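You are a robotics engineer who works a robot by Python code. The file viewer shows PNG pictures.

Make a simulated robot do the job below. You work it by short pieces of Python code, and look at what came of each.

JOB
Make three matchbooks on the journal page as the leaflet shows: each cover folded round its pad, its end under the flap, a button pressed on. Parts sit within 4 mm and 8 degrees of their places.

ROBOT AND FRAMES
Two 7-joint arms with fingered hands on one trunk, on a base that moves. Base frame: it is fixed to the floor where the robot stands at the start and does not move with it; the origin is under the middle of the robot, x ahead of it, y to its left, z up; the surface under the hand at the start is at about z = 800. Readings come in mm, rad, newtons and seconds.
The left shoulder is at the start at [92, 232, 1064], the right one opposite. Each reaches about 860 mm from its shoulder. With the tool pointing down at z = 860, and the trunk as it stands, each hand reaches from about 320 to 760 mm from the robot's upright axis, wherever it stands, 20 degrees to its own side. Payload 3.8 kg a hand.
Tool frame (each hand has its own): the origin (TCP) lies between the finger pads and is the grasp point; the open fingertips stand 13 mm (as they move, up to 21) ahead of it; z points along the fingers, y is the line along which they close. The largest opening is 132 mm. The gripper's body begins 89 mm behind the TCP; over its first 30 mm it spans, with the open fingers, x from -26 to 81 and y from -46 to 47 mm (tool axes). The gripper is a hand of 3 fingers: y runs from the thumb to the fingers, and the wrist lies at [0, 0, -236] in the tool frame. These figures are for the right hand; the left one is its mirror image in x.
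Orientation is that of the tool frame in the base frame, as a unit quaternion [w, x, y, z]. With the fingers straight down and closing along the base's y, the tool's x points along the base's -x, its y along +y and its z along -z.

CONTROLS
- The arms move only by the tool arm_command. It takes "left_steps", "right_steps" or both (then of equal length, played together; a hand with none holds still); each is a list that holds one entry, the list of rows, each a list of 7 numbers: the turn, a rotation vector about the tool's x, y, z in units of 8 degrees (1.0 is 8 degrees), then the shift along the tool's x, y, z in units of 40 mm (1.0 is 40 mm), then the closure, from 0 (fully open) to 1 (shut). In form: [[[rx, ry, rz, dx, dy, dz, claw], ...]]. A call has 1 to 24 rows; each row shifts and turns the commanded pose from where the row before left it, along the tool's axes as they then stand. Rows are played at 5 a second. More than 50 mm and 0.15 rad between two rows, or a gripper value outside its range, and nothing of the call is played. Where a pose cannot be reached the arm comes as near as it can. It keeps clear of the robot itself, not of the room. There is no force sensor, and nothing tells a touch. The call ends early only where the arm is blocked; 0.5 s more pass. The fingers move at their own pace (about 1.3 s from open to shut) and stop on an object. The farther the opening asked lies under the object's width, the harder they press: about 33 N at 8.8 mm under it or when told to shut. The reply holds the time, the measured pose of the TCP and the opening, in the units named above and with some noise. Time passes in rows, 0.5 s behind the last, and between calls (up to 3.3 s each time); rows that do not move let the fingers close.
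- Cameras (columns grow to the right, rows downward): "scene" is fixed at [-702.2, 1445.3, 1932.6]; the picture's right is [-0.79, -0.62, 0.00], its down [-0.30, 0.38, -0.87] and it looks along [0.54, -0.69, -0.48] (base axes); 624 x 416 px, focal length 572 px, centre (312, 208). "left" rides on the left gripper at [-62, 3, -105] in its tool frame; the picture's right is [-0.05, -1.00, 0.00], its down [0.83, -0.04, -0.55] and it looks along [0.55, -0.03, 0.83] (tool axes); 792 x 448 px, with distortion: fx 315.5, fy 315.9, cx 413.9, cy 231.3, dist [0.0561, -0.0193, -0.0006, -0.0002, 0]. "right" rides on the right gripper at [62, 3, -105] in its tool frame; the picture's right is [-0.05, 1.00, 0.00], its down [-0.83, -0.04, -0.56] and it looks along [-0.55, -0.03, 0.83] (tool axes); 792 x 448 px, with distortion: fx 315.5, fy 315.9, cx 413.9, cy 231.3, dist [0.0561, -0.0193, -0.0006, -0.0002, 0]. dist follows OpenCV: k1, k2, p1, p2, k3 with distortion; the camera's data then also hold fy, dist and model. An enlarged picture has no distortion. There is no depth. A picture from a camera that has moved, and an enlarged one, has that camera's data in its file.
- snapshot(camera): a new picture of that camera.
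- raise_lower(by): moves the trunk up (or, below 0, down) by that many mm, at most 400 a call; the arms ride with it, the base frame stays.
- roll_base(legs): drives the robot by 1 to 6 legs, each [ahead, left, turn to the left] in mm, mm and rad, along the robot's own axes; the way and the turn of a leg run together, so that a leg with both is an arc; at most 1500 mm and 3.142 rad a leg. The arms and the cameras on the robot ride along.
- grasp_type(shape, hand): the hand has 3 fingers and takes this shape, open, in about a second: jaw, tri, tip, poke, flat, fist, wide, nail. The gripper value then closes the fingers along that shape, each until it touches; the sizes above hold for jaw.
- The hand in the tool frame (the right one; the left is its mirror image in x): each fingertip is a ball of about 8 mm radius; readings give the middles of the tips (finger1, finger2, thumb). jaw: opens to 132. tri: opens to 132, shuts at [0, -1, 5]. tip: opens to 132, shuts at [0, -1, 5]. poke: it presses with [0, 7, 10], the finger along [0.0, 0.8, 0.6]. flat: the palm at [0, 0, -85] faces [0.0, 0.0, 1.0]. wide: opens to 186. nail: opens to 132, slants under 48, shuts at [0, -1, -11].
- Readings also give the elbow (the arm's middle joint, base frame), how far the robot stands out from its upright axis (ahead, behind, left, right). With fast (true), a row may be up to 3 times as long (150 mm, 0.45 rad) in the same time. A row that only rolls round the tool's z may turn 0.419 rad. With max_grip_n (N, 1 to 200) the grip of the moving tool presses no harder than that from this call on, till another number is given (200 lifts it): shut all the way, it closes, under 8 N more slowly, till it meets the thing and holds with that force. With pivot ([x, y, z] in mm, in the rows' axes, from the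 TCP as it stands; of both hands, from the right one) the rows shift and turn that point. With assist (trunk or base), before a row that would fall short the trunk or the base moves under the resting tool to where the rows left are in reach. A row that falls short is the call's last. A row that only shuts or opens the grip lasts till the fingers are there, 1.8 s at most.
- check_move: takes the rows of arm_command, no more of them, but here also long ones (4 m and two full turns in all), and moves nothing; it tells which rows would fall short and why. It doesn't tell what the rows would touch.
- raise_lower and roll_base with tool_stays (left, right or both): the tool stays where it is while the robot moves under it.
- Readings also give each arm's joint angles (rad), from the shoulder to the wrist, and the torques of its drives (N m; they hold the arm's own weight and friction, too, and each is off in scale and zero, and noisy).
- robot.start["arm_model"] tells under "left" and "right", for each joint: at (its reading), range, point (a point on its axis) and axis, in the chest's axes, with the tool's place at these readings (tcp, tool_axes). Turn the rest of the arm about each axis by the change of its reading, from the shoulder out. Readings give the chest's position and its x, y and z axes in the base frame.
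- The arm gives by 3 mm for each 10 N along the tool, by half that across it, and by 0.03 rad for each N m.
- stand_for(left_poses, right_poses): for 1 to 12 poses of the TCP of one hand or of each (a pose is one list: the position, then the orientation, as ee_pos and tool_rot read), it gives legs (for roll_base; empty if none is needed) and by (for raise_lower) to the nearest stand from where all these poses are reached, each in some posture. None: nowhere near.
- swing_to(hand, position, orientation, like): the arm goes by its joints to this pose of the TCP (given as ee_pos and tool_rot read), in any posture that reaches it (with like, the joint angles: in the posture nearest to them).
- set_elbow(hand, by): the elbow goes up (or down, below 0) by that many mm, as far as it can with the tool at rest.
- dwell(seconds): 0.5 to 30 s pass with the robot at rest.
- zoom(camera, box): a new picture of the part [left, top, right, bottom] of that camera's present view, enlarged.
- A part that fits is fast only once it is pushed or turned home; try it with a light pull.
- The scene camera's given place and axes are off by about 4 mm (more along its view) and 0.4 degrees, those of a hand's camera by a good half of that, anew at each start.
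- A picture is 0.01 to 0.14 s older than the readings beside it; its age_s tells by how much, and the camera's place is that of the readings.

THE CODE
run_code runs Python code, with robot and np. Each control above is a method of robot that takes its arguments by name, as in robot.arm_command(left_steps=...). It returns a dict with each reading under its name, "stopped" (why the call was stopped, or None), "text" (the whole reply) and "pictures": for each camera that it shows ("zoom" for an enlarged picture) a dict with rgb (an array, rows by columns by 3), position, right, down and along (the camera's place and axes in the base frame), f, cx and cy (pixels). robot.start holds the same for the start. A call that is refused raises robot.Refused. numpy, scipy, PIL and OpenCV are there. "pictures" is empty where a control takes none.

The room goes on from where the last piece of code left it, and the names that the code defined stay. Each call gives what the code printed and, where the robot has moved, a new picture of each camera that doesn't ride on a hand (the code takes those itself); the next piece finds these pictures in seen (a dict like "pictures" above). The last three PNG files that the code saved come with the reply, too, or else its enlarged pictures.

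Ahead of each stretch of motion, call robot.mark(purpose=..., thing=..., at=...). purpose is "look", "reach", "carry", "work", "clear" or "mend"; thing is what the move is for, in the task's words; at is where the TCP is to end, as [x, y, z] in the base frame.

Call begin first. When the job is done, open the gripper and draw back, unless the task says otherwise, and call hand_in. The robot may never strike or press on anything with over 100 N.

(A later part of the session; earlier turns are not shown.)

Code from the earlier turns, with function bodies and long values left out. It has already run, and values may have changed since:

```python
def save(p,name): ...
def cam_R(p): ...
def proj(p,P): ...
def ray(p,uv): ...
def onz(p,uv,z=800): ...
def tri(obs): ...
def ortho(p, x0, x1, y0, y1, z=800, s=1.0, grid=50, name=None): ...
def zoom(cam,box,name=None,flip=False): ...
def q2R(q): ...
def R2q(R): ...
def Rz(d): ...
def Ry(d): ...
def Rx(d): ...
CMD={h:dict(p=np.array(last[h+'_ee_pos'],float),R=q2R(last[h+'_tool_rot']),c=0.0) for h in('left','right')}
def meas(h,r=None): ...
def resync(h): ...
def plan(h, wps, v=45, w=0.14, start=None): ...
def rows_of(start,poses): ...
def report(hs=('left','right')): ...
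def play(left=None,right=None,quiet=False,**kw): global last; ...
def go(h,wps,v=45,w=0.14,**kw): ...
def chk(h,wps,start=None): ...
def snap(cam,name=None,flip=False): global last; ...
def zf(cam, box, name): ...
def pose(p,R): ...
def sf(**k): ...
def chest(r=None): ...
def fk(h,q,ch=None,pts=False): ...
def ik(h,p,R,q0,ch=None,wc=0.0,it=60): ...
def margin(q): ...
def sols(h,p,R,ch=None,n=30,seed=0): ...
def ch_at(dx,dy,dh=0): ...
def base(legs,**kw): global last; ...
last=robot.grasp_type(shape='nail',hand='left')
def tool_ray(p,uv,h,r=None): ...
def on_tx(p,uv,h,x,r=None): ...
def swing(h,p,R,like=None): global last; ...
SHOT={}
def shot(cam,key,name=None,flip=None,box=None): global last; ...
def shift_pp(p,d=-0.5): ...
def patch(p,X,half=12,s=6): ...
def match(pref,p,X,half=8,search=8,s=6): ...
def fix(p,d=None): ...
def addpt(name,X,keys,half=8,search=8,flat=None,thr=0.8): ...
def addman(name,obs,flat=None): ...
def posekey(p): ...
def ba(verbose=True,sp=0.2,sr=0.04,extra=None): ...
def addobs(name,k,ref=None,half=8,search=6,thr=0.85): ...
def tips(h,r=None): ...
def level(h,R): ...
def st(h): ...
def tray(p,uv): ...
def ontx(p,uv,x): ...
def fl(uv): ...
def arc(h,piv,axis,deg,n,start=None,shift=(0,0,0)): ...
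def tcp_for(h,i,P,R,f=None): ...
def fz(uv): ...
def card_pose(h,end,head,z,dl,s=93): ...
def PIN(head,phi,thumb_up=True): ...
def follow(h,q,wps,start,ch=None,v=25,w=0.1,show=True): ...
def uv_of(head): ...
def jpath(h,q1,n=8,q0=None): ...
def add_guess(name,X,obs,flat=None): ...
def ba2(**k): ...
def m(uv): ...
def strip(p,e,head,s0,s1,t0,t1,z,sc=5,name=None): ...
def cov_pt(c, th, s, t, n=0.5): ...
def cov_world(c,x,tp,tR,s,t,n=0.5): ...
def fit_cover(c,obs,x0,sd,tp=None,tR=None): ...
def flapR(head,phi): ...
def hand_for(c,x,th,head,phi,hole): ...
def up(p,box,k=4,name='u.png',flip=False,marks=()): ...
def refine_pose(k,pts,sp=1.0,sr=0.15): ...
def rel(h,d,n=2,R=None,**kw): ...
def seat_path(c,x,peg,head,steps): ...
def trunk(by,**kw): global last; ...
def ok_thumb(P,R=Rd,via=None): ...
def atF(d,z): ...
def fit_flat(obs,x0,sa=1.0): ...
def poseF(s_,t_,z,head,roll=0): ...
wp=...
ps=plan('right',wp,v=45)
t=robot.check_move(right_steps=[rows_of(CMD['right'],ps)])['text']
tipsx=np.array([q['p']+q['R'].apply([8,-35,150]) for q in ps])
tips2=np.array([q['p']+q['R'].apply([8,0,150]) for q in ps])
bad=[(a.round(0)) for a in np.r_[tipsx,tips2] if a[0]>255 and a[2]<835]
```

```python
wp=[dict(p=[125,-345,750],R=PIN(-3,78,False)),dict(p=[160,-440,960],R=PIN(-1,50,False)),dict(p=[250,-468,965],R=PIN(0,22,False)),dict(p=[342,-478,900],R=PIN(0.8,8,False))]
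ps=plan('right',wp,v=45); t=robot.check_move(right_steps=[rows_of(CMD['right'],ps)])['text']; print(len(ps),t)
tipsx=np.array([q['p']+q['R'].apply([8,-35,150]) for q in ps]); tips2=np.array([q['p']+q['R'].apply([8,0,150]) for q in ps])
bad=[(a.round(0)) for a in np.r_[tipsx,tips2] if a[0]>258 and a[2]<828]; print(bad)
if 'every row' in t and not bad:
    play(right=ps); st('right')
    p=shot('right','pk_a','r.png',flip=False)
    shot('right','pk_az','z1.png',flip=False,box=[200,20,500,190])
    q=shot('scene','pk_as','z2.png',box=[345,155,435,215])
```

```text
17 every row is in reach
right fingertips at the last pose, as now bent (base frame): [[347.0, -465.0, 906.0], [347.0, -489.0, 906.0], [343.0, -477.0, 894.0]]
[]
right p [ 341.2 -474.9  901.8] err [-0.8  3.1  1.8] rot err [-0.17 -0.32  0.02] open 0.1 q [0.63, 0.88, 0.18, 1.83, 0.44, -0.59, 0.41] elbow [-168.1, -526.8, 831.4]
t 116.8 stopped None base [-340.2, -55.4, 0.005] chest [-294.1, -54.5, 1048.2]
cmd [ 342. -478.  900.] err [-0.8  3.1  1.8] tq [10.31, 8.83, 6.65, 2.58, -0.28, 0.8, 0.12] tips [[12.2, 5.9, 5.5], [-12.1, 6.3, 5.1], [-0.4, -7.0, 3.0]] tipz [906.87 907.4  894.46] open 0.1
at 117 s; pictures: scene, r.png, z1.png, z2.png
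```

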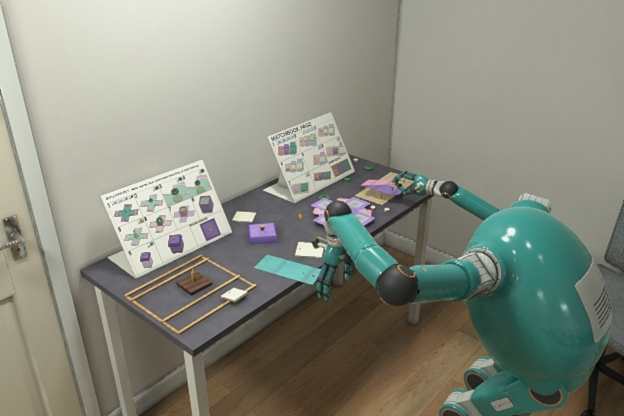

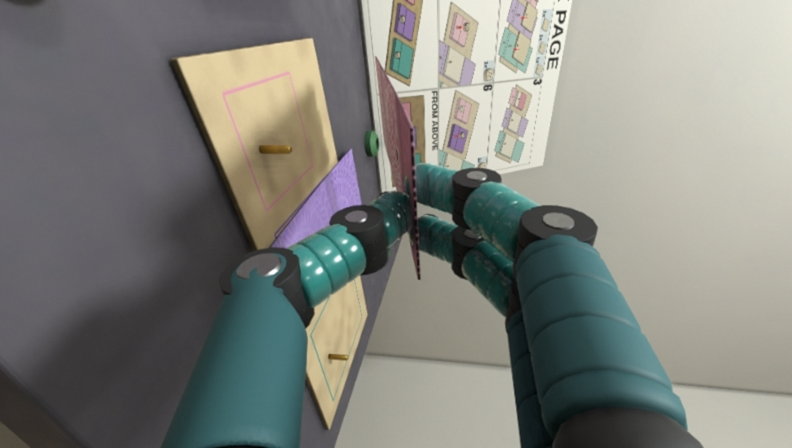

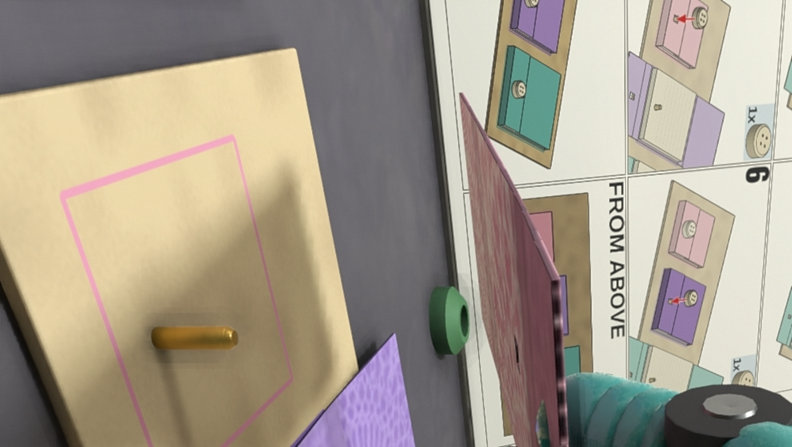

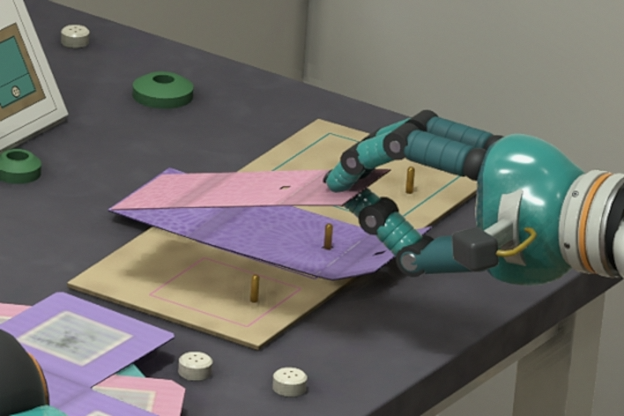

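```python
print('peg1',tri([(fix(SHOT['pk_az']),(234.5,338)),(fix(SHOT['pk_as']),(255.3,275.8))]),onz(fix(SHOT['pk_az']),(234.5,338),824.2),onz(fix(SHOT['pk_as']),(255.3,275.8),824.2))
for uv in[(64,196),(233,138),(292,379)]: print(onz(fix(SHOT['pk_az']),uv,806.7))
W=61
obs=[('pk_az',(0,W/2,0),(556,279),2),('pk_a',(0,-W/2,0),(419.5,279),1),('pk_az',(164,W/2,0),(461,94),2),('pk_az',(56,0,-0.5),(517,349),2),
     ('pk_as',(56,0),(285.5,187.5),1.5),('pk_as',(164,W/2),(112.5,207.5),2),('pk_as',(164,-W/2),(165,173.5),2),('pk_as',(0,-W/2),(391,169.5),2)]
XK=fit_cover('pink',obs,np.array([7,1,-15,0,8,0,-1,-1,0,0.]),np.array([3,2,5,4,8,4,4,4,2,2.]))
```

```text
peg1 (array([ 403.18, -470.27,  823.24]), [np.float64(0.5215303538149988), np.float64(0.521530353815002)]) [ 400.49 -469.29  824.2 ] [ 402.89 -469.54  824.2 ]
[ 386.3  -437.93  806.7 ]
[ 454.86 -437.12  806.7 ]
[ 456.15 -500.54  806.7 ]
    pk_az (0, 30.5, 0) [-0.38 -1.01]
    pk_a (0, -30.5, 0) [ 0.55 -0.31]
    pk_az (164, 30.5, 0) [ 1.51 -0.38]
    pk_az (56, 0, -0.5) [1.86 3.98]
    pk_as (56, 0) [0.39 2.66]
    pk_as (164, 30.5) [-0.52  2.42]
    pk_as (164, -30.5) [-2.7   2.13]
    pk_as (0, -30.5) [-0.65  2.66]
x [  6.34   1.38 -11.46  -0.13   7.88   1.43  -0.6   -0.49   0.06   0.05]
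hole [ 383.75 -466.6   889.3 ] far end [ 487.16 -462.55  858.44]
back panel heading 2.2 slope 16.7
at 117 s; pictures: none, as the robot has not moved
```

```python
PEG1=np.array([402.3,-469.5,824.2])
XK2=XK.copy(); XK2[4]=5
w=hand_for('pink',XK2,[11.5,10.5,4.5,3.5],1.0,39,PEG1+[0,0,9]); print(w['p'])
err=meas('right')[0]-CMD['right']['p']; w['p']=w['p']-err*[0,0.6,0.5]
wp=[dict(p=w['p']+[0,0,22],R=Ry(-10)*w['R'],n=3),dict(w,n=4)]
t=chk('right',wp); print(t)
if 'every row' in t:
    go('right',wp); st('right')
    p=shot('right','pk_h1','r.png',flip=False)
    shot('right','pk_h1z','z1.png',flip=False,box=[290,50,540,191])
    shot('right','pk_h1y',flip=False,box=[340,110,472,185])
    q=shot('scene','pk_h1s','z2.png',box=[345,155,435,215])
```

```text
[ 363.93 -476.8   854.76]
every row is in reach
right fingertips at the last pose, as now bent (base frame): [[371.0, -465.0, 857.0], [371.0, -489.0, 857.0], [362.0, -478.0, 847.0]]
right p [ 363.3 -478.1  854.7] err [-0.63  0.56  0.84] rot err [-0.08 -0.35  0.06] open 0.1 q [0.88, 1.05, -0.02, 1.65, 0.72, -1.01, 0.36] elbow [-110.3, -541.3, 891.5]
t 118.7 stopped None base [-340.2, -55.4, 0.005] chest [-294.1, -54.4, 1048.2]
cmd [ 363.93 -478.66  853.86] err [-0.63  0.56  0.84] tq [13.46, 10.24, 7.21, 2.04, -0.19, 0.62, 0.13] tips [[12.2, 5.9, 5.5], [-11.6, 5.4, 4.4], [-0.4, -7.0, 3.0]] tipz [856.39 856.93 847.22] open 0.1
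at 119 s; pictures: scene, r.png, z1.png, z2.png
```

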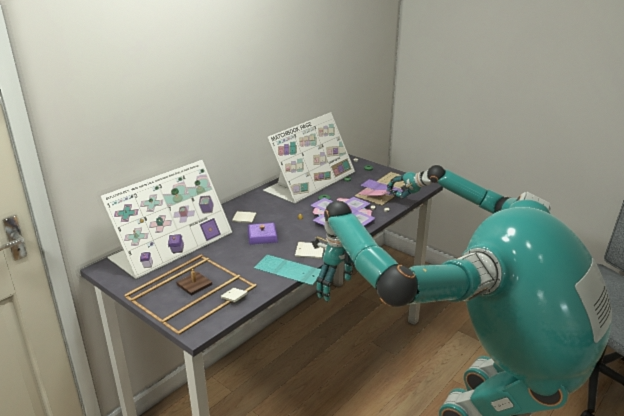

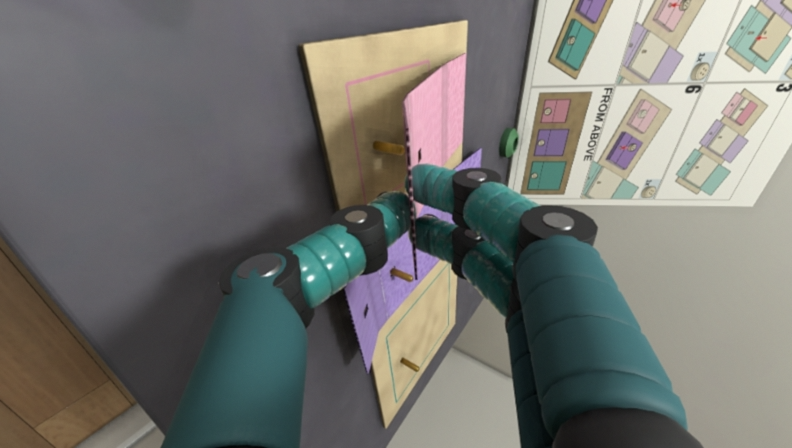

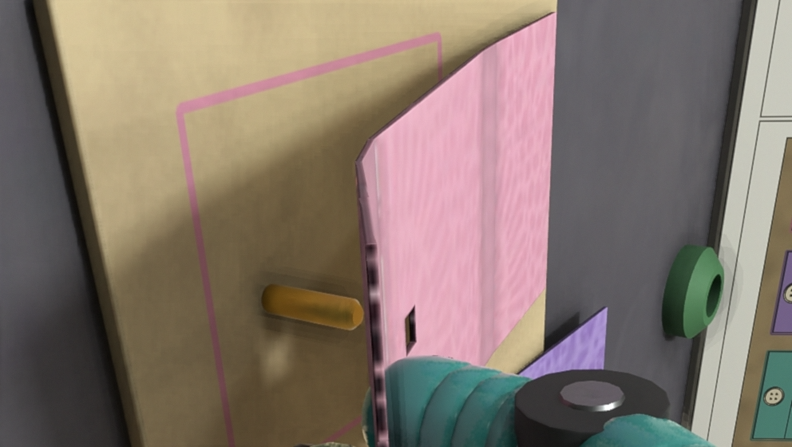

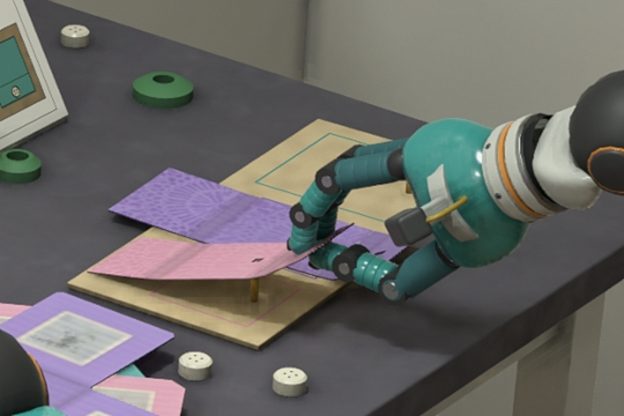

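```python
up(SHOT['pk_h1y'],[180,180,540,330],3,'u1.png')
up(SHOT['pk_h1s'],[220,235,300,310],10,'u2.png')
up(SHOT['pk_as'],[220,235,300,310],10,'u3.png')
```

```text
at 119 s; pictures: u1.png, u2.png, u3.png
```

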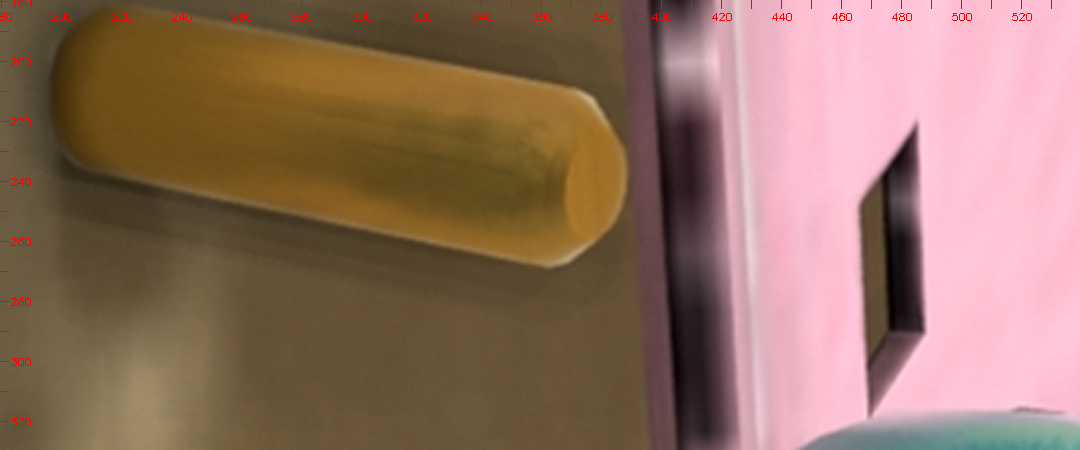

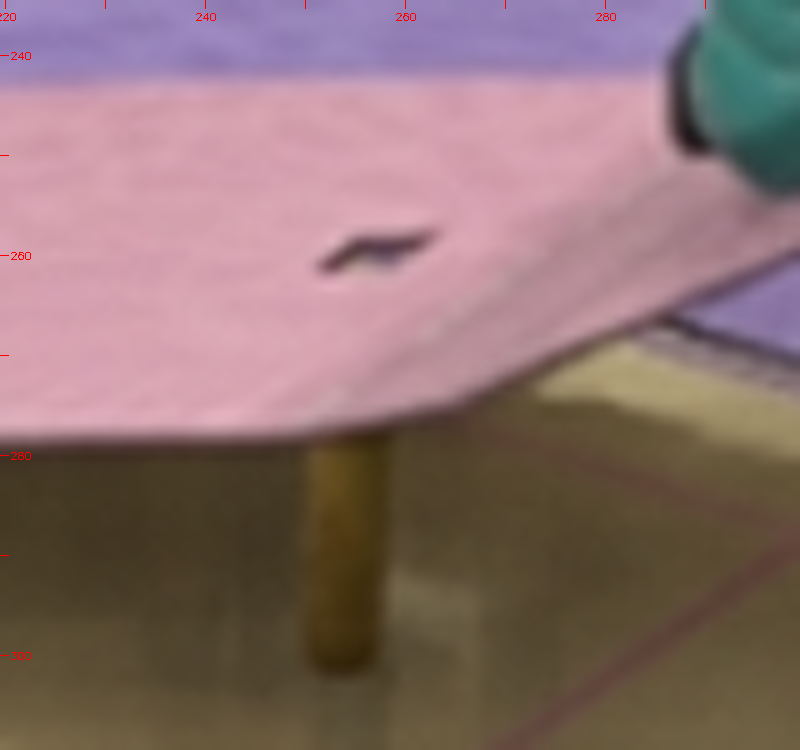

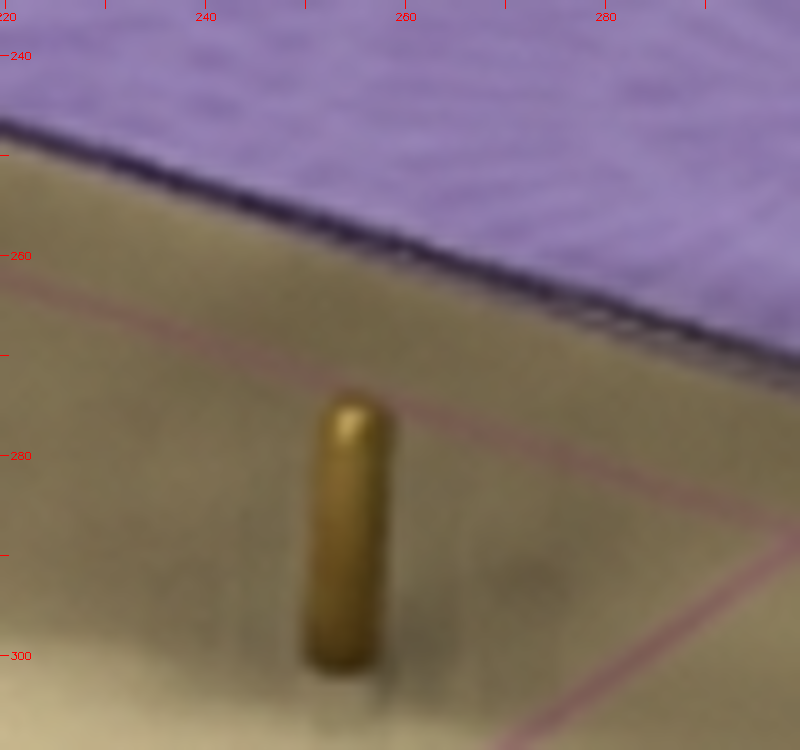

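```python
a=fix(SHOT['pk_h1y']); b=fix(SHOT['pk_h1s'])
H,r1=tri([(a,(477.2,269)),(b,(257.2,259.7))]); G,r2=tri([(a,(378,239.5)),(b,(255.1,274.7))])
print(H,r1,G,r2,'diff',H-G)
d=G-H; d[0]-=0.5; d[2]=-(H-G)[2]+1.0
rel('right',d,n=4)
a=shot('right','pk_h2y','z1.png',flip=False,box=[340,110,472,185])
b=shot('scene','pk_h2s',box=[345,155,435,215]); up(b,[220,235,300,310],10,'u2.png')
```

```text
[ 403.12 -471.21  834.12] [np.float64(0.4648546127637267), np.float64(0.46485461276373047)] [ 403.41 -470.47  823.93] [np.float64(0.471993400576586), np.float64(0.4719934005764472)] diff [-0.29 -0.74 10.2 ]
right asked [-0.21  0.74 -9.2 ] got [-0.5  0.8 -8.9] now [ 362.8 -477.3  845.8] q [0.87, 1.04, -0.02, 1.65, 0.71, -0.99, 0.36] tq [13.43, 9.41, 6.99, 1.98, -0.29, 0.81, 0.11]
at 120 s; pictures: scene, z1.png, u2.png
```

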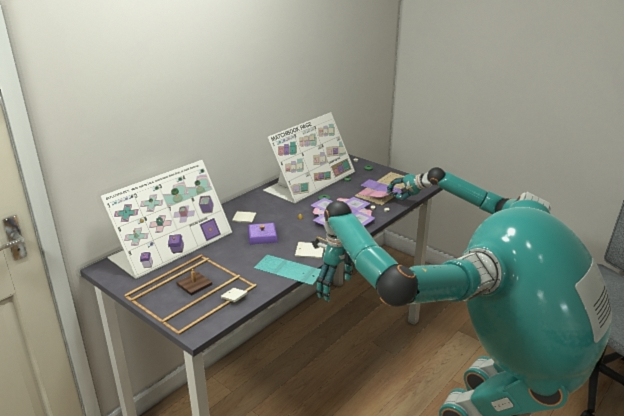

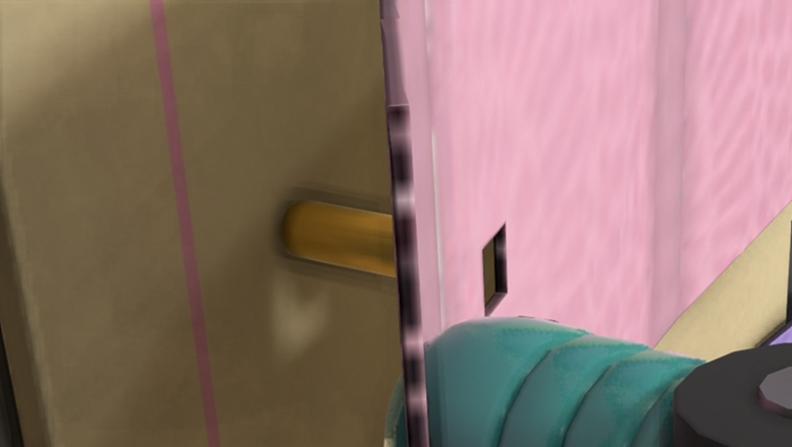

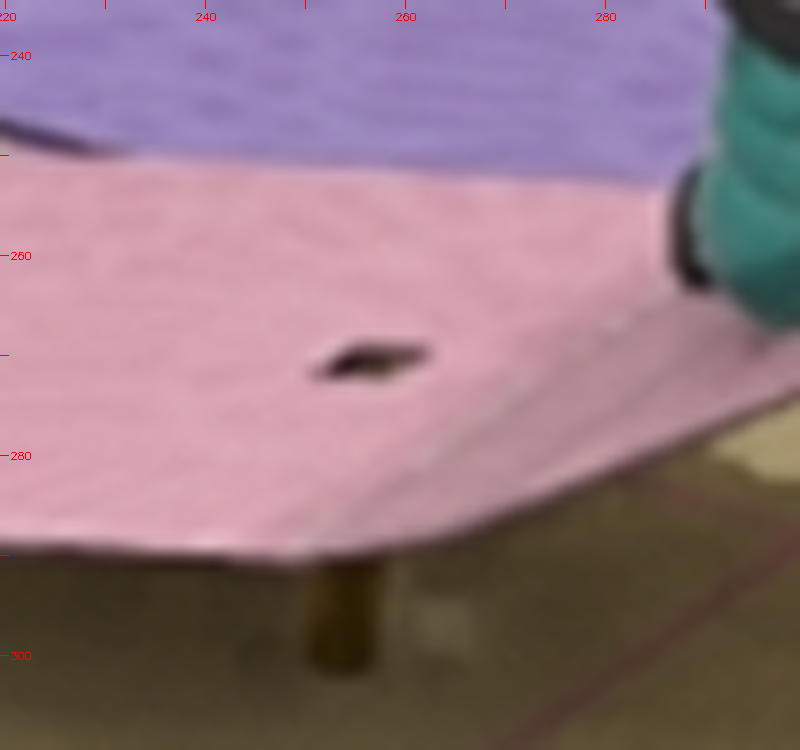

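```python
rel('right',[0.5,0.5,-9],n=4)
a=shot('right','pk_h3y','z1.png',flip=False,box=[380,110,512,185])
b=shot('scene','pk_h3s','z2.png',box=[345,155,435,215])
```

```text
right asked [ 0.5  0.5 -9. ] got [  1.3   2.1 -10.6] now [ 364.1 -475.2  835.2] q [0.86, 1.03, -0.03, 1.64, 0.7, -0.98, 0.36] tq [14.55, 9.53, 6.95, 1.94, -0.26, 0.77, 0.09]
at 121 s; pictures: scene, z1.png, z2.png
```

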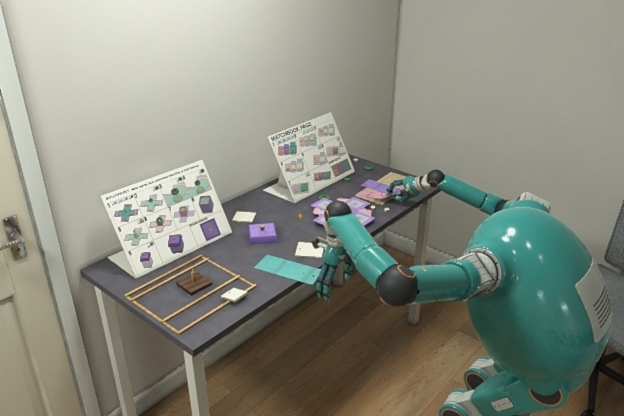

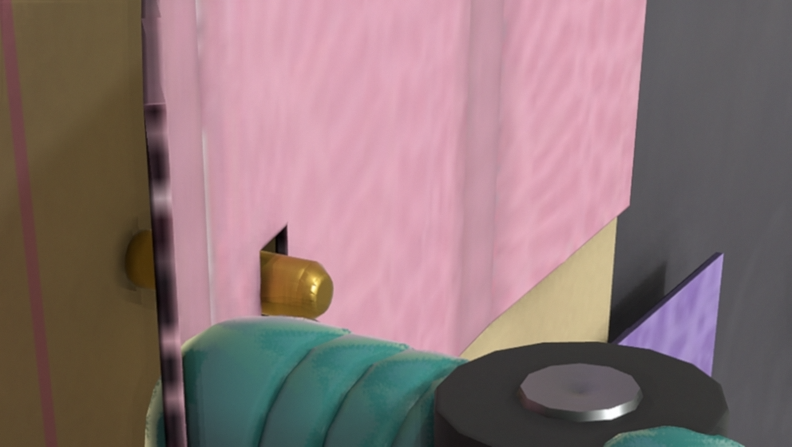

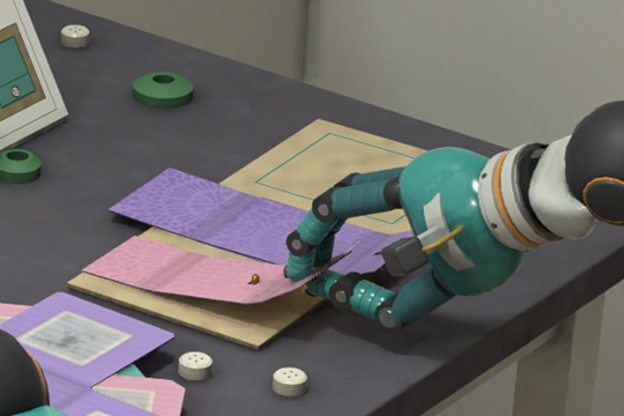

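```python
XK3=XK.copy(); XK3[4]=3
w0=seat_path('pink',XK3,PEG1,1.0,[(37,818,9)])[0]; off=CMD['right']['p']-w0['p']; print(off, np.degrees((CMD['right']['R']*w0['R'].inv()).as_rotvec()))
wps=seat_path('pink',XK3,PEG1,1.0,[(43,813,4),(52,809.5,1.5),(62,808.5,0.7),(72,808.5,0.7)])
for i,w in enumerate(wps): w['p']=w['p']+[off[0]-0.5*i-0.5,off[1]-0.7,-0.5]; print(w['p'])
ps=plan('right',wps,w=0.09); t=robot.check_move(right_steps=[rows_of(CMD['right'],ps)])['text']; print(t)
if 'every row' in t:
    robot.mark(purpose='work',thing='seat the pink cover and crease its flap',at=wps[-1]['p'].tolist())
    play(right=ps); st('right')
    b=shot('scene','pk_h4s','z1.png',box=[345,155,435,215])
    robot.mark(purpose='clear',thing='pink cover',at=[330,-475,885])
    p0=CMD['right']['p'].copy()
    go('right',[dict(p=p0+[-2,0,1],c=0.85,n=2),dict(p=p0+[-10,0,4],c=0.62,n=3)],quiet=True); st('right')
    b=shot('scene','pk_h5s','z2.png',box=[345,155,435,215])
    a=shot('right','pk_h5','r.png',flip=False)
```

```text
[ 1.76 -0.59 -0.48] [-0.02 -0.    0.01]
[ 364.93 -478.09  831.32]
[ 366.94 -478.05  830.12]
[ 369.78 -477.99  831.81]
[ 373.04 -477.92  834.18]
every row is in reach
right fingertips at the last pose, as now bent (base frame): [[380.0, -465.0, 833.0], [379.0, -489.0, 834.0], [367.0, -477.0, 830.0]]
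right p [ 372.  -475.8  835.7] err [-1.04  2.12  1.52] rot err [ 0.05 -0.18  0.19] open 0.1 q [1.45, 1.0, -0.31, 1.04, 0.92, -1.55, 0.09] elbow [0.0, -481.2, 969.7]
t 122.9 stopped None base [-340.2, -55.4, 0.005] chest [-294.0, -54.3, 1048.2]
cmd [ 373.04 -477.92  834.18] err [-1.04  2.12  1.52] tq [19.78, 7.83, 4.99, 2.09, -0.12, 0.21, 0.1] tips [[12.2, 5.9, 5.5], [-12.3, 5.0, 3.5], [-0.4, -7.0, 3.0]] tipz [832.44 834.51 830.38] open 0.1
cmd [ 363.04 -477.92  838.18] err [0.06 1.42 0.82] tq [20.99, 8.11, 5.43, 1.63, -0.08, 0.35, -0.02] tips [[12.1, 31.5, 5.1], [-12.7, 31.8, 4.8], [-0.1, -33.3, 3.3]] tipz [845.4  846.36 823.85] open 48.3
at 124 s; pictures: scene, z1.png, z2.png, r.png
```

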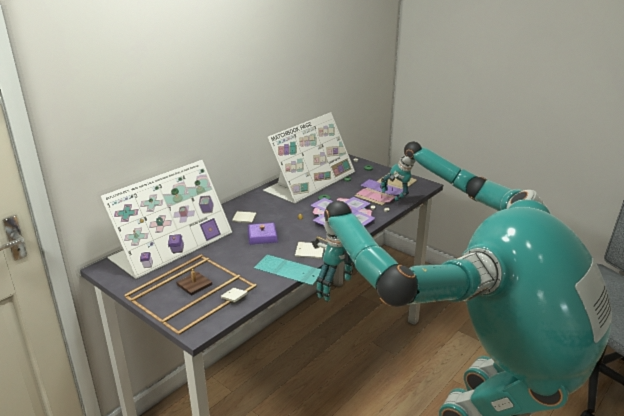

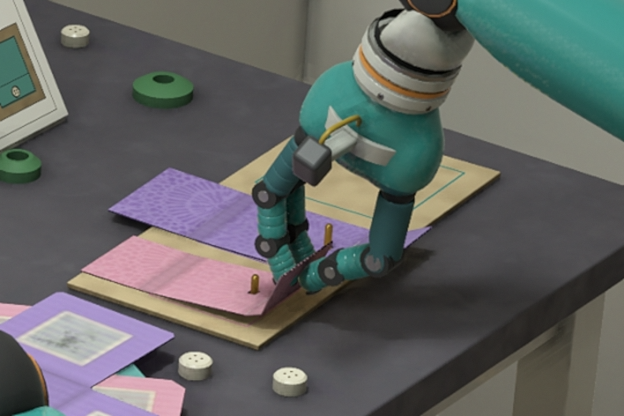

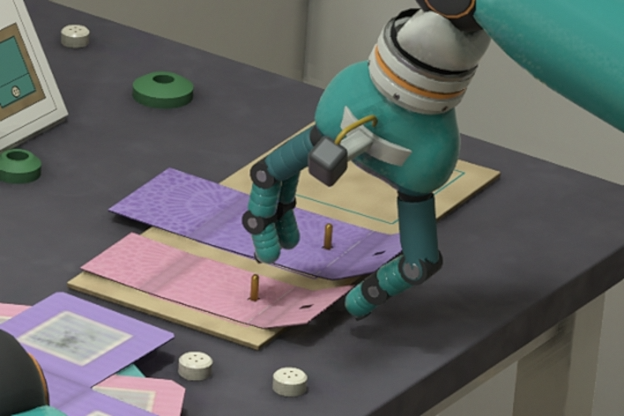

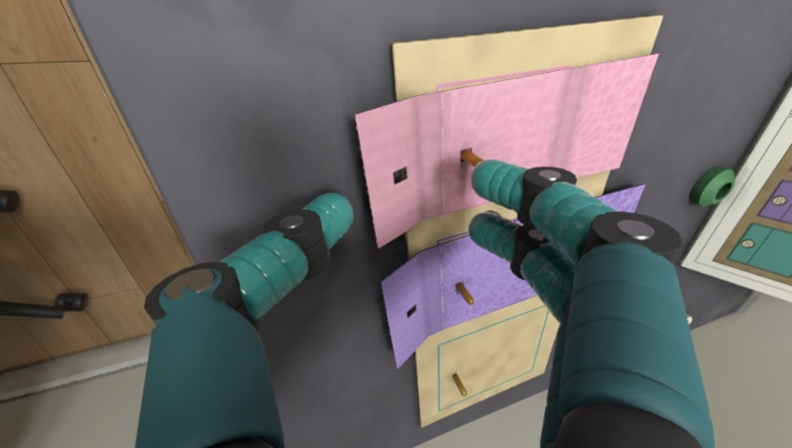

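```python
u,n_=uv_of(12); Rn=PIN(12,10,False); zt=Rn.apply([0,0,1])
Pp=np.array([267.2,160.7,805.5])+12*u-20*n_-4.5*zt; print(Pp)
z0=CMD['right']['R'].apply([0,0,1])
w1=[dict(p=CMD['right']['p']-38*z0+[-14,0,12],n=2)]
w2=[dict(p=[245,-300,890],R=PIN(3,40,False)),dict(p=[222,-20,860],R=PIN(9,18,False)),dict(p=Pp-55*zt,R=Rn,c=0.66),dict(p=Pp-35*zt,c=0.68,n=2)]
ps=plan('right',w1+w2); t=robot.check_move(right_steps=[rows_of(CMD['right'],ps)])['text']; print(len(ps),t)
print(robot.check_move(right_steps=[rows_of(CMD['right'],plan('right',w1+w2+[dict(p=Pp)]))])['text'])
if 'every row' in t:
    robot.mark(purpose='reach',thing='teal cover: pinch its flap',at=Pp.tolist())
    play(right=ps); st('right')
    p=shot('right','te_p0','r.png',flip=False)
```

```text
[278.76 142.71 806.28]
20 every row is in reach
right fingertips at the last pose, as now bent (base frame): [[253.0, 150.0, 844.0], [258.0, 127.0, 844.0], [244.0, 136.0, 780.0]]
every row is in reach
right fingertips at the last pose, as now bent (base frame): [[287.0, 158.0, 838.0], [292.0, 134.0, 838.0], [277.0, 143.0, 774.0]]
right p [244.3 138.5 813.2] err [-0.75  2.96  0.84] rot err [ 0.02 -0.19 -0.13] open 42.0 q [1.35, 0.04, -1.1, 1.45, -0.6, -1.32, 1.36] elbow [-29.3, -202.6, 829.2]
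t 128.9 stopped None base [-340.2, -55.4, 0.005] chest [-294.3, -54.4, 1048.7]
cmd [245.05 135.54 812.36] err [-0.75  2.96  0.84] tq [17.26, -2.16, 5.55, 2.72, -0.76, 0.28, 0.0] tips [[12.1, 29.8, 4.9], [-11.7, 29.0, 4.2], [0.2, -30.9, 3.6]] tipz [841.73 841.06 782.14] open 42.0
at 129 s; pictures: scene, r.png
```

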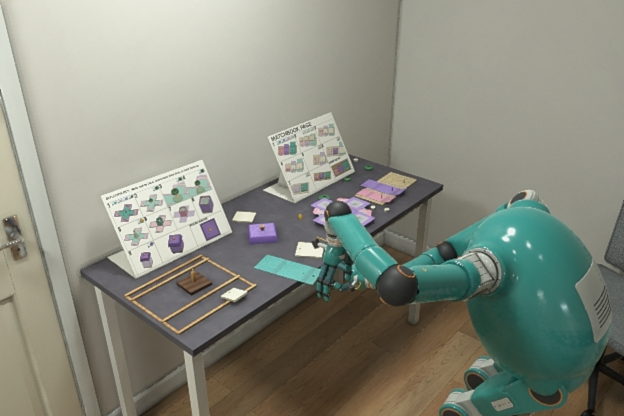

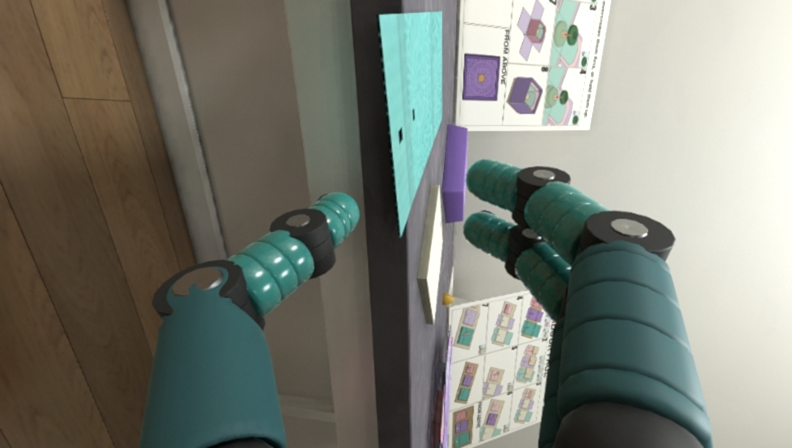

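```python
a=fix(SHOT['te_p0']); b=fix(SHOT['teal_h3'])
cl,r=tri([(a,(379.5,14)),(b,(449,298))]); sl,r2=tri([(a,(401,135)),(b,(543.5,269.5))]); print(cl,r,sl,r2)
assert abs(sl[0]-285)<4 and abs(sl[1]-164.5)<4 and abs(sl[2]-802)<3
go('right',[dict(p=Pp+[0.5,-2,-1],c=0.75,n=3)],quiet=True)
go('right',[dict(c=1.0,cnow=True)],quiet=True,max_grip_n=13); st('right')
robot.mark(purpose='carry',thing='teal cover to the right peg',at=[365,-685,845])
go('right',[dict(p=CMD['right']['p']+[-8,0,15],n=2),dict(p=CMD['right']['p']+[-15,-10,95],R=PIN(10,6,False),n=4)]); st('right')
p=shot('right','te_p2','r.png',flip=False)
```

```text
[255.65 206.8  801.74] [np.float64(0.07089214050377163), np.float64(0.07089214050380249)] [284.46 164.72 801.64] [np.float64(0.09252881490337043), np.float64(0.09252881490332607)]
cmd [279.26 140.71 805.28] err [-0.06  1.29  3.62] tq [18.77, -2.28, 4.91, 2.6, -0.83, 0.16, 0.06] tips [[12.4, 8.2, 6.0], [-12.1, 6.3, 6.2], [-0.1, -8.4, 5.3]] tipz [815.95 814.08 799.72] open 0.0
right p [263.8 132.1 900.7] err [-0.46  1.39  0.42] rot err [-0.    0.04 -0.06] open 0.0 q [1.47, 0.06, -1.01, 1.52, -0.55, -1.4, 1.25] elbow [-2.1, -199.5, 861.1]
t 133.1 stopped None base [-340.2, -55.4, 0.005] chest [-294.2, -54.5, 1048.3]
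cmd [264.26 130.71 900.28] err [-0.46  1.39  0.42] tq [18.78, -1.95, 5.44, 2.07, -0.89, 0.22, 0.06] tips [[12.0, 6.4, 5.5], [-11.4, 5.7, 5.3], [-0.1, -6.5, 4.0]] tipz [906.49 905.81 893.82] open 0.0
at 133 s; pictures: scene, r.png
```

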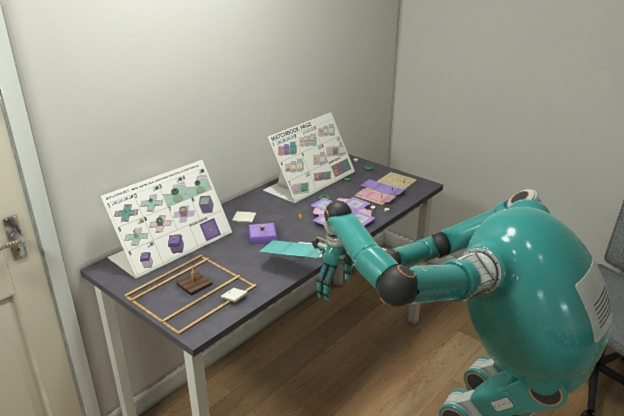

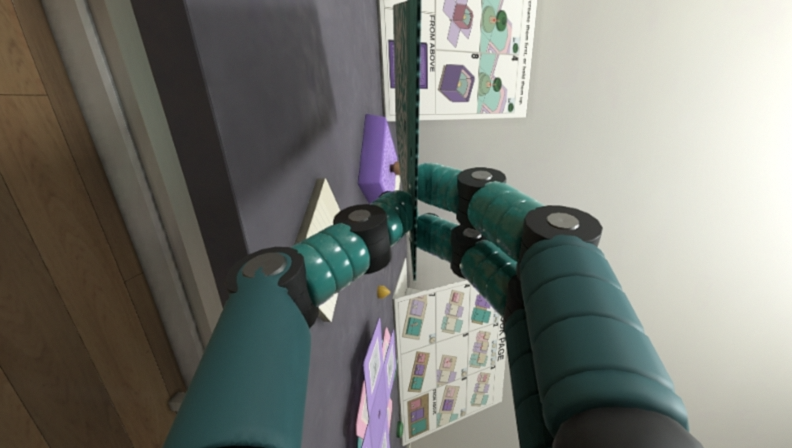

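```python
wp=[dict(p=[262,-150,915],R=PIN(4,6,False)),dict(p=[225,-480,915],R=PIN(1,6,False)),dict(p=[95,-684,910],R=PIN(1,8,False))]
ps=plan('right',wp,v=46); t=robot.check_move(right_steps=[rows_of(CMD['right'],ps)])['text']; print(len(ps),t)
chL=ch_at(-95-2.2,-55-3.6)
q_,_=follow('right',last['right_joint angles'],wp,CMD['right'])
s1=dict(p=np.array([340,-684,910.]),R=PIN(1,8,False),c=1)
follow('right',q_,[dict(p=[365,-686,850],R=PIN(1,36,False)),dict(p=[375,-686,835],R=PIN(1,70,False))],s1,chL)
if 'every row' in t:
    play(right=ps)
    base([[245,-1,0]])
```

```text
21 every row is in reach
right fingertips at the last pose, as now bent (base frame): [[100.0, -671.0, 916.0], [100.0, -695.0, 915.0], [97.0, -683.0, 904.0]]
  end [-0.59, 1.13, 0.82, 1.81, 0.09, 0.26, 1.28] min margin 0.15 worst err 0 elbow [-414. -591. 1009.]
  end [-0.72, 1.8, 0.94, 1.4, -1.2, 0.99, 2.93] min margin 0.03 worst err 18 elbow [  11. -612. 1118.]
right p [  92.4 -682.9  907.6] err [-2.6  1.1 -2.4] rot err [-0.1  -0.6  -0.02] open 0.0 q [-0.45, 1.02, 0.84, 1.82, -0.48, 0.3, 1.76] elbow [-417.4, -579.5, 964.5]
t 137.9 stopped None base [-340.2, -55.4, 0.005] chest [-294.9, -53.8, 1050.2]
base [-95.0, -54.1, -0.005] None chest [-49.9, -55.3, 1051.4] out [493.0, 280.0, 612.0, 681.0]
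at 139 s; pictures: scene
```

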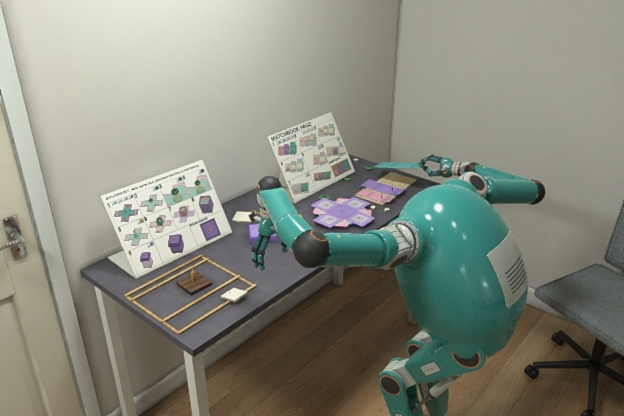

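```python
print(meas('right')[0])
p=shot('right','te_a','r.png',flip=False)
shot('right','te_az','z1.png',flip=False,box=[180,0,480,170])
q=shot('scene','te_as','z2.png',box=[355,145,445,205])
```

```text
[ 332.9 -687.9  907.8]
at 139 s; pictures: r.png, z1.png, z2.png
```

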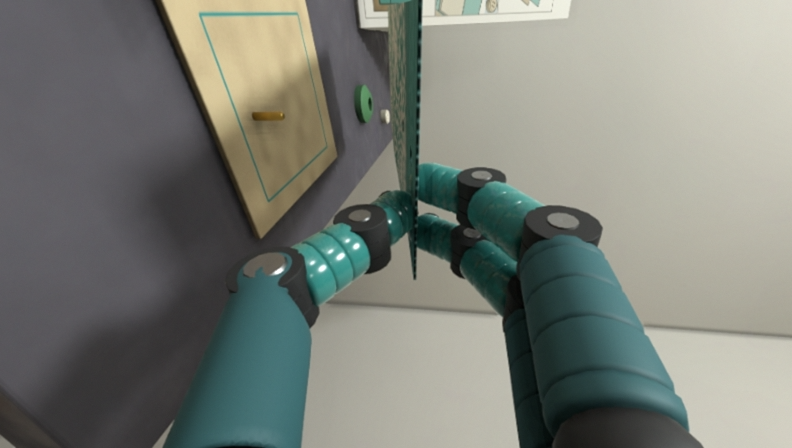

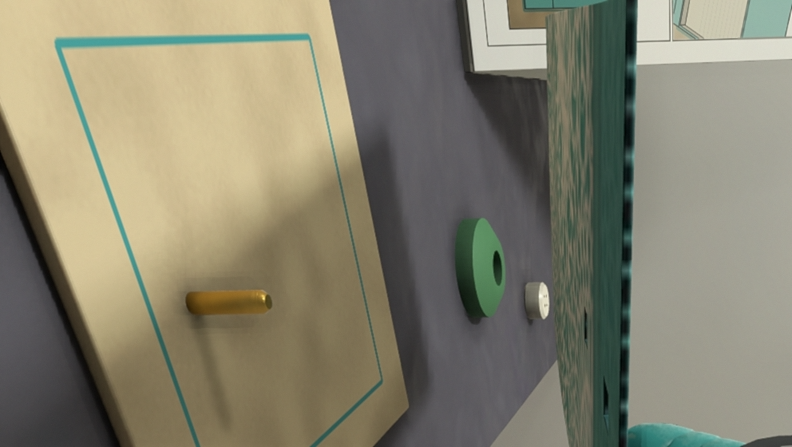

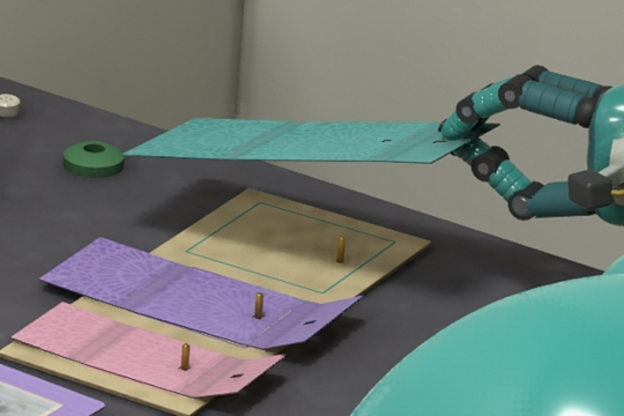

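```python
a=fix(SHOT['te_az']); b=fix(SHOT['te_as'])
print('peg3',tri([(a,(268.5,301.5)),(b,(342,237.7))]),onz(a,(268.5,301.5),824.2),onz(b,(342,237.7),824.2))
print('outline',[onz(a,uv,806.7).round(1) for uv in[(58,42),(309,37),(382,381)]],[onz(b,uv,806.7).round(1) for uv in[(324,292),(187,251),(260,203),(395,242)]])
print('ring',tri([(a,(497,267)),(b,(94,149))]),'button3',tri([(a,(544,300.5)),(b,(7,100))]))
W=93.5
obs=[('te_a',(0,-W/2,0),(414.5,280),1),('te_az',(56,0,-0.5),(586,323),2),('te_az',(18.2,0,-0.5),(605.5,398),3),('te_az',(229,W/2,0),(546,12),3),
     ('te_as',(56,0),(387,140.3),1.5),('te_as',(229,W/2),(123,155),2),('te_as',(229,-W/2),(193,119),2),('te_as',(0,-W/2),(500,124),2),('te_as',(0,W/2),(431,162.5),2)]
XT=fit_cover('teal',obs,np.array([19,1,-8,0,3,0,-1,-1,0,0.]),np.array([3,2,5,4,8,4,4,4,2,2.]))
```

```text
peg3 (array([ 404.72, -665.54,  824.19]), [np.float64(0.010662794038606432), np.float64(0.010662794038680638)]) [ 404.69 -665.53  824.2 ] [ 404.73 -665.55  824.2 ]
outline [array([ 389.7, -617.7,  806.7]), array([ 490.9, -616.9,  806.7]), array([ 491.9, -712.6,  806.7])] [array([ 390.2, -619.8,  806.7]), array([ 492.4, -617.6,  806.7]), array([ 493.4, -712.6,  806.7]), array([ 391.2, -714.7,  806.7])]
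ring (array([ 621.65, -704.05,  814.03]), [np.float64(0.18471201733213802), np.float64(0.18471201733202675)]) button3 (array([ 720.34, -743.11,  811.14]), [np.float64(0.25886855443838), np.float64(0.2588685544384288)])
    te_a (0, -46.75, 0) [ 0.27 -0.43]
    te_az (56, 0, -0.5) [1.16 0.16]
    te_az (18.2, 0, -0.5) [0.8  2.76]
    te_az (229, 46.75, 0) [0.85 0.73]
    te_as (56, 0) [0.21 2.63]
    te_as (229, 46.75) [-2.69  0.6 ]
    te_as (229, -46.75) [0.62 0.51]
    te_as (0, -46.75) [-0.09  2.28]
    te_as (0, 46.75) [-0.17  2.13]
x [ 22.86   3.25 -10.29   3.88   5.4    0.53   0.07  -0.39   0.03   0.03]
hole [ 377.42 -663.95  899.44] far end [ 545.49 -660.24  858.63]
back panel heading 1.3 slope 13.7
at 139 s; pictures: none, as the robot has not moved
```

```python
PEG3=np.array([404.7,-665.5,824.2])
XT2=XT.copy(); XT2[4]=2.5; XT2[3]=2.5; XT2[1]=2
w=hand_for('teal',XT2,[12,11.3,5.2,4.5],0.7,38,PEG3+[0,0,9]); print(w['p'])
wp=[dict(p=w['p']+[0,0,30],R=Ry(-14)*w['R'],n=3),dict(w,n=4)]
wps=seat_path('teal',XT2,PEG3,0.7,[(38,818,7),(43,813,4),(52,809.5,1.5),(62,808.5,0.7),(70,808.5,0.7)])
t=robot.check_move(right_steps=[rows_of(CMD['right'],plan('right',wp+wps))])['text']; print(t)
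if 'every row' in t:
    go('right',wp); st('right')
    p=shot('right','te_h1','r.png',flip=False)
    shot('right','te_h1y','z1.png',flip=False,box=[340,85,472,160])
    q=shot('scene','te_h1s','z2.png',box=[355,145,445,205])
```

```text
[ 364.93 -688.99  854.35]
every row is in reach
right fingertips at the last pose, as now bent (base frame): [[380.0, -676.0, 834.0], [380.0, -700.0, 835.0], [368.0, -689.0, 831.0]]
right p [ 362.2 -688.9  855.1] err [-2.73  0.09  0.75] rot err [ 0.12 -0.06  0.01] open 0.0 q [-1.09, 1.53, 1.04, 1.7, -0.44, 0.21, 2.08] elbow [-85.2, -611.2, 1130.7]
t 141.2 stopped None base [-95.1, -54.1, -0.005] chest [-51.7, -55.4, 1050.0]
cmd [ 364.93 -688.99  854.35] err [-2.73  0.09  0.75] tq [-0.2, -1.7, 7.82, -1.41, 0.05, -0.52, 0.12] tips [[12.0, 6.4, 5.5], [-11.4, 5.7, 5.3], [-0.1, -6.5, 4.0]] tipz [856.66 857.1  847.49] open 0.0
at 141 s; pictures: scene, r.png, z1.png, z2.png
```

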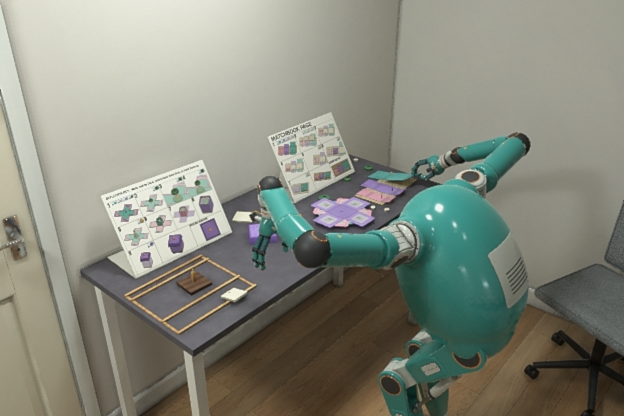

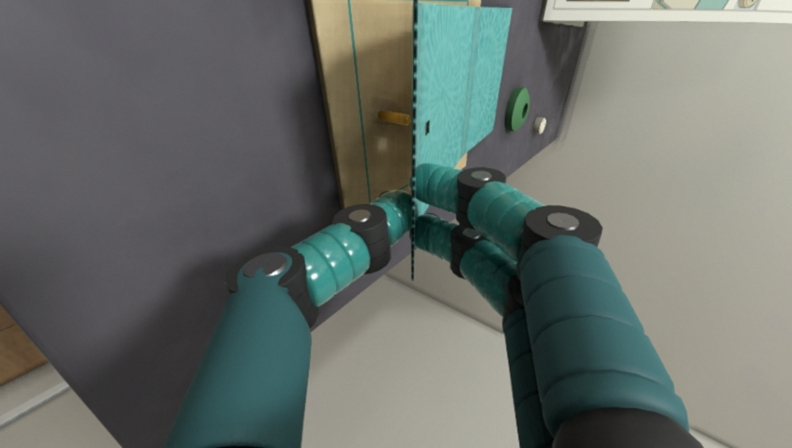

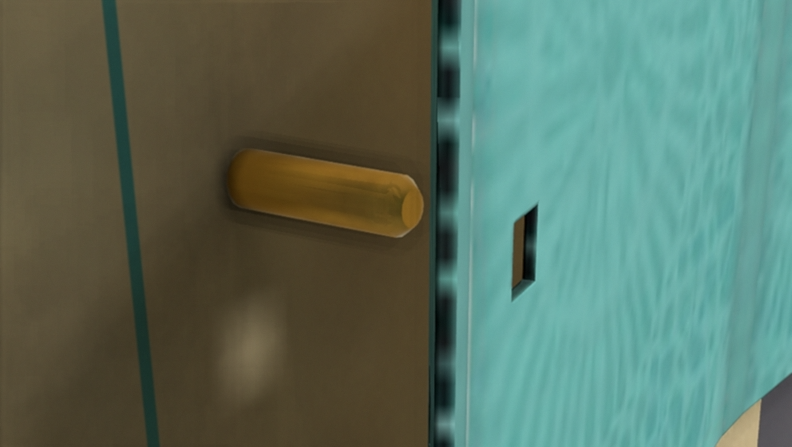

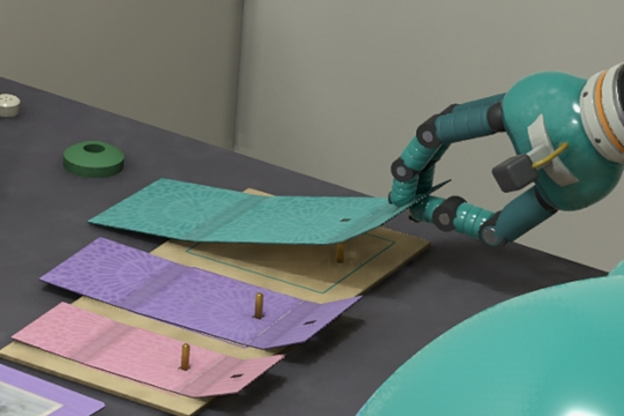

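```python
up(SHOT['te_h1s'],[305,200,385,270],10,'u2.png')
up(SHOT['te_as'],[305,200,385,270],10,'u3.png')
```

```text
at 141 s; pictures: u2.png, u3.png
```

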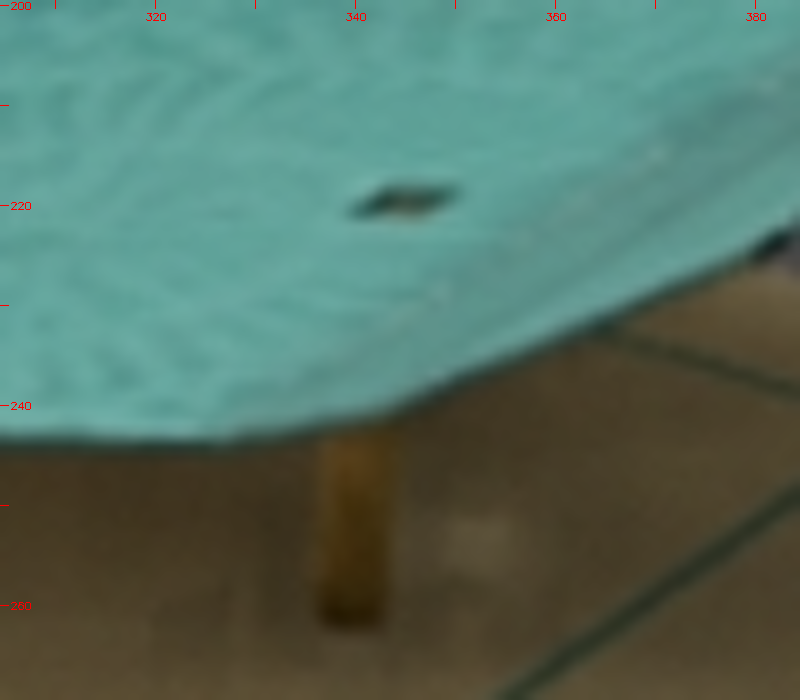

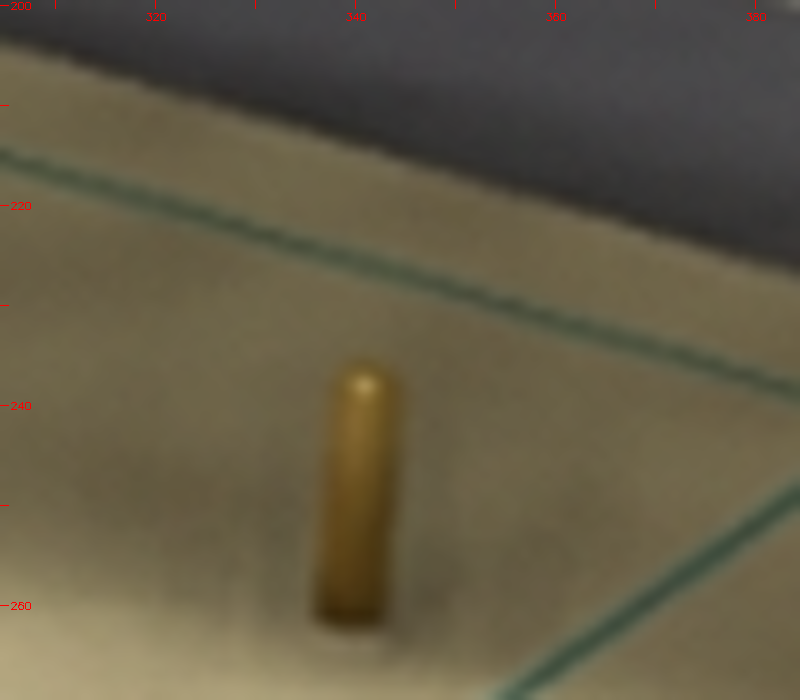

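```python
a=fix(SHOT['te_h1y']); b=fix(SHOT['te_h1s'])
H,r1=tri([(a,(524.5,252)),(b,(344.8,219.8))]); G,r2=tri([(a,(412.5,209.5)),(b,(341.2,236.3))])
print(H,r1,G,r2,'diff',H-G)
d=G-H; d[0]-=0.5; d[2]=-(H-G)[2]+1.0
rel('right',d,n=4)
a=shot('right','te_h2y','z1.png',flip=False,box=[340,85,472,160])
b=shot('scene','te_h2s',box=[355,145,445,205]); up(b,[305,200,385,270],10,'u2.png')
```

```text
[ 404.09 -666.41  836.47] [np.float64(0.4834435318650189), np.float64(0.4834435318650931)] [ 404.88 -664.93  824.97] [np.float64(0.4123125296075862), np.float64(0.4123125296078861)] diff [-0.79 -1.48 11.5 ]
right asked [  0.29   1.48 -10.5 ] got [-0.1  2.2 -9.9] now [ 362.1 -686.7  845.2] q [-1.0, 1.53, 0.96, 1.7, -0.52, 0.2, 2.14] tq [-0.93, -0.37, 7.49, -1.29, 0.08, -0.36, 0.12]
at 142 s; pictures: scene, z1.png, u2.png
```

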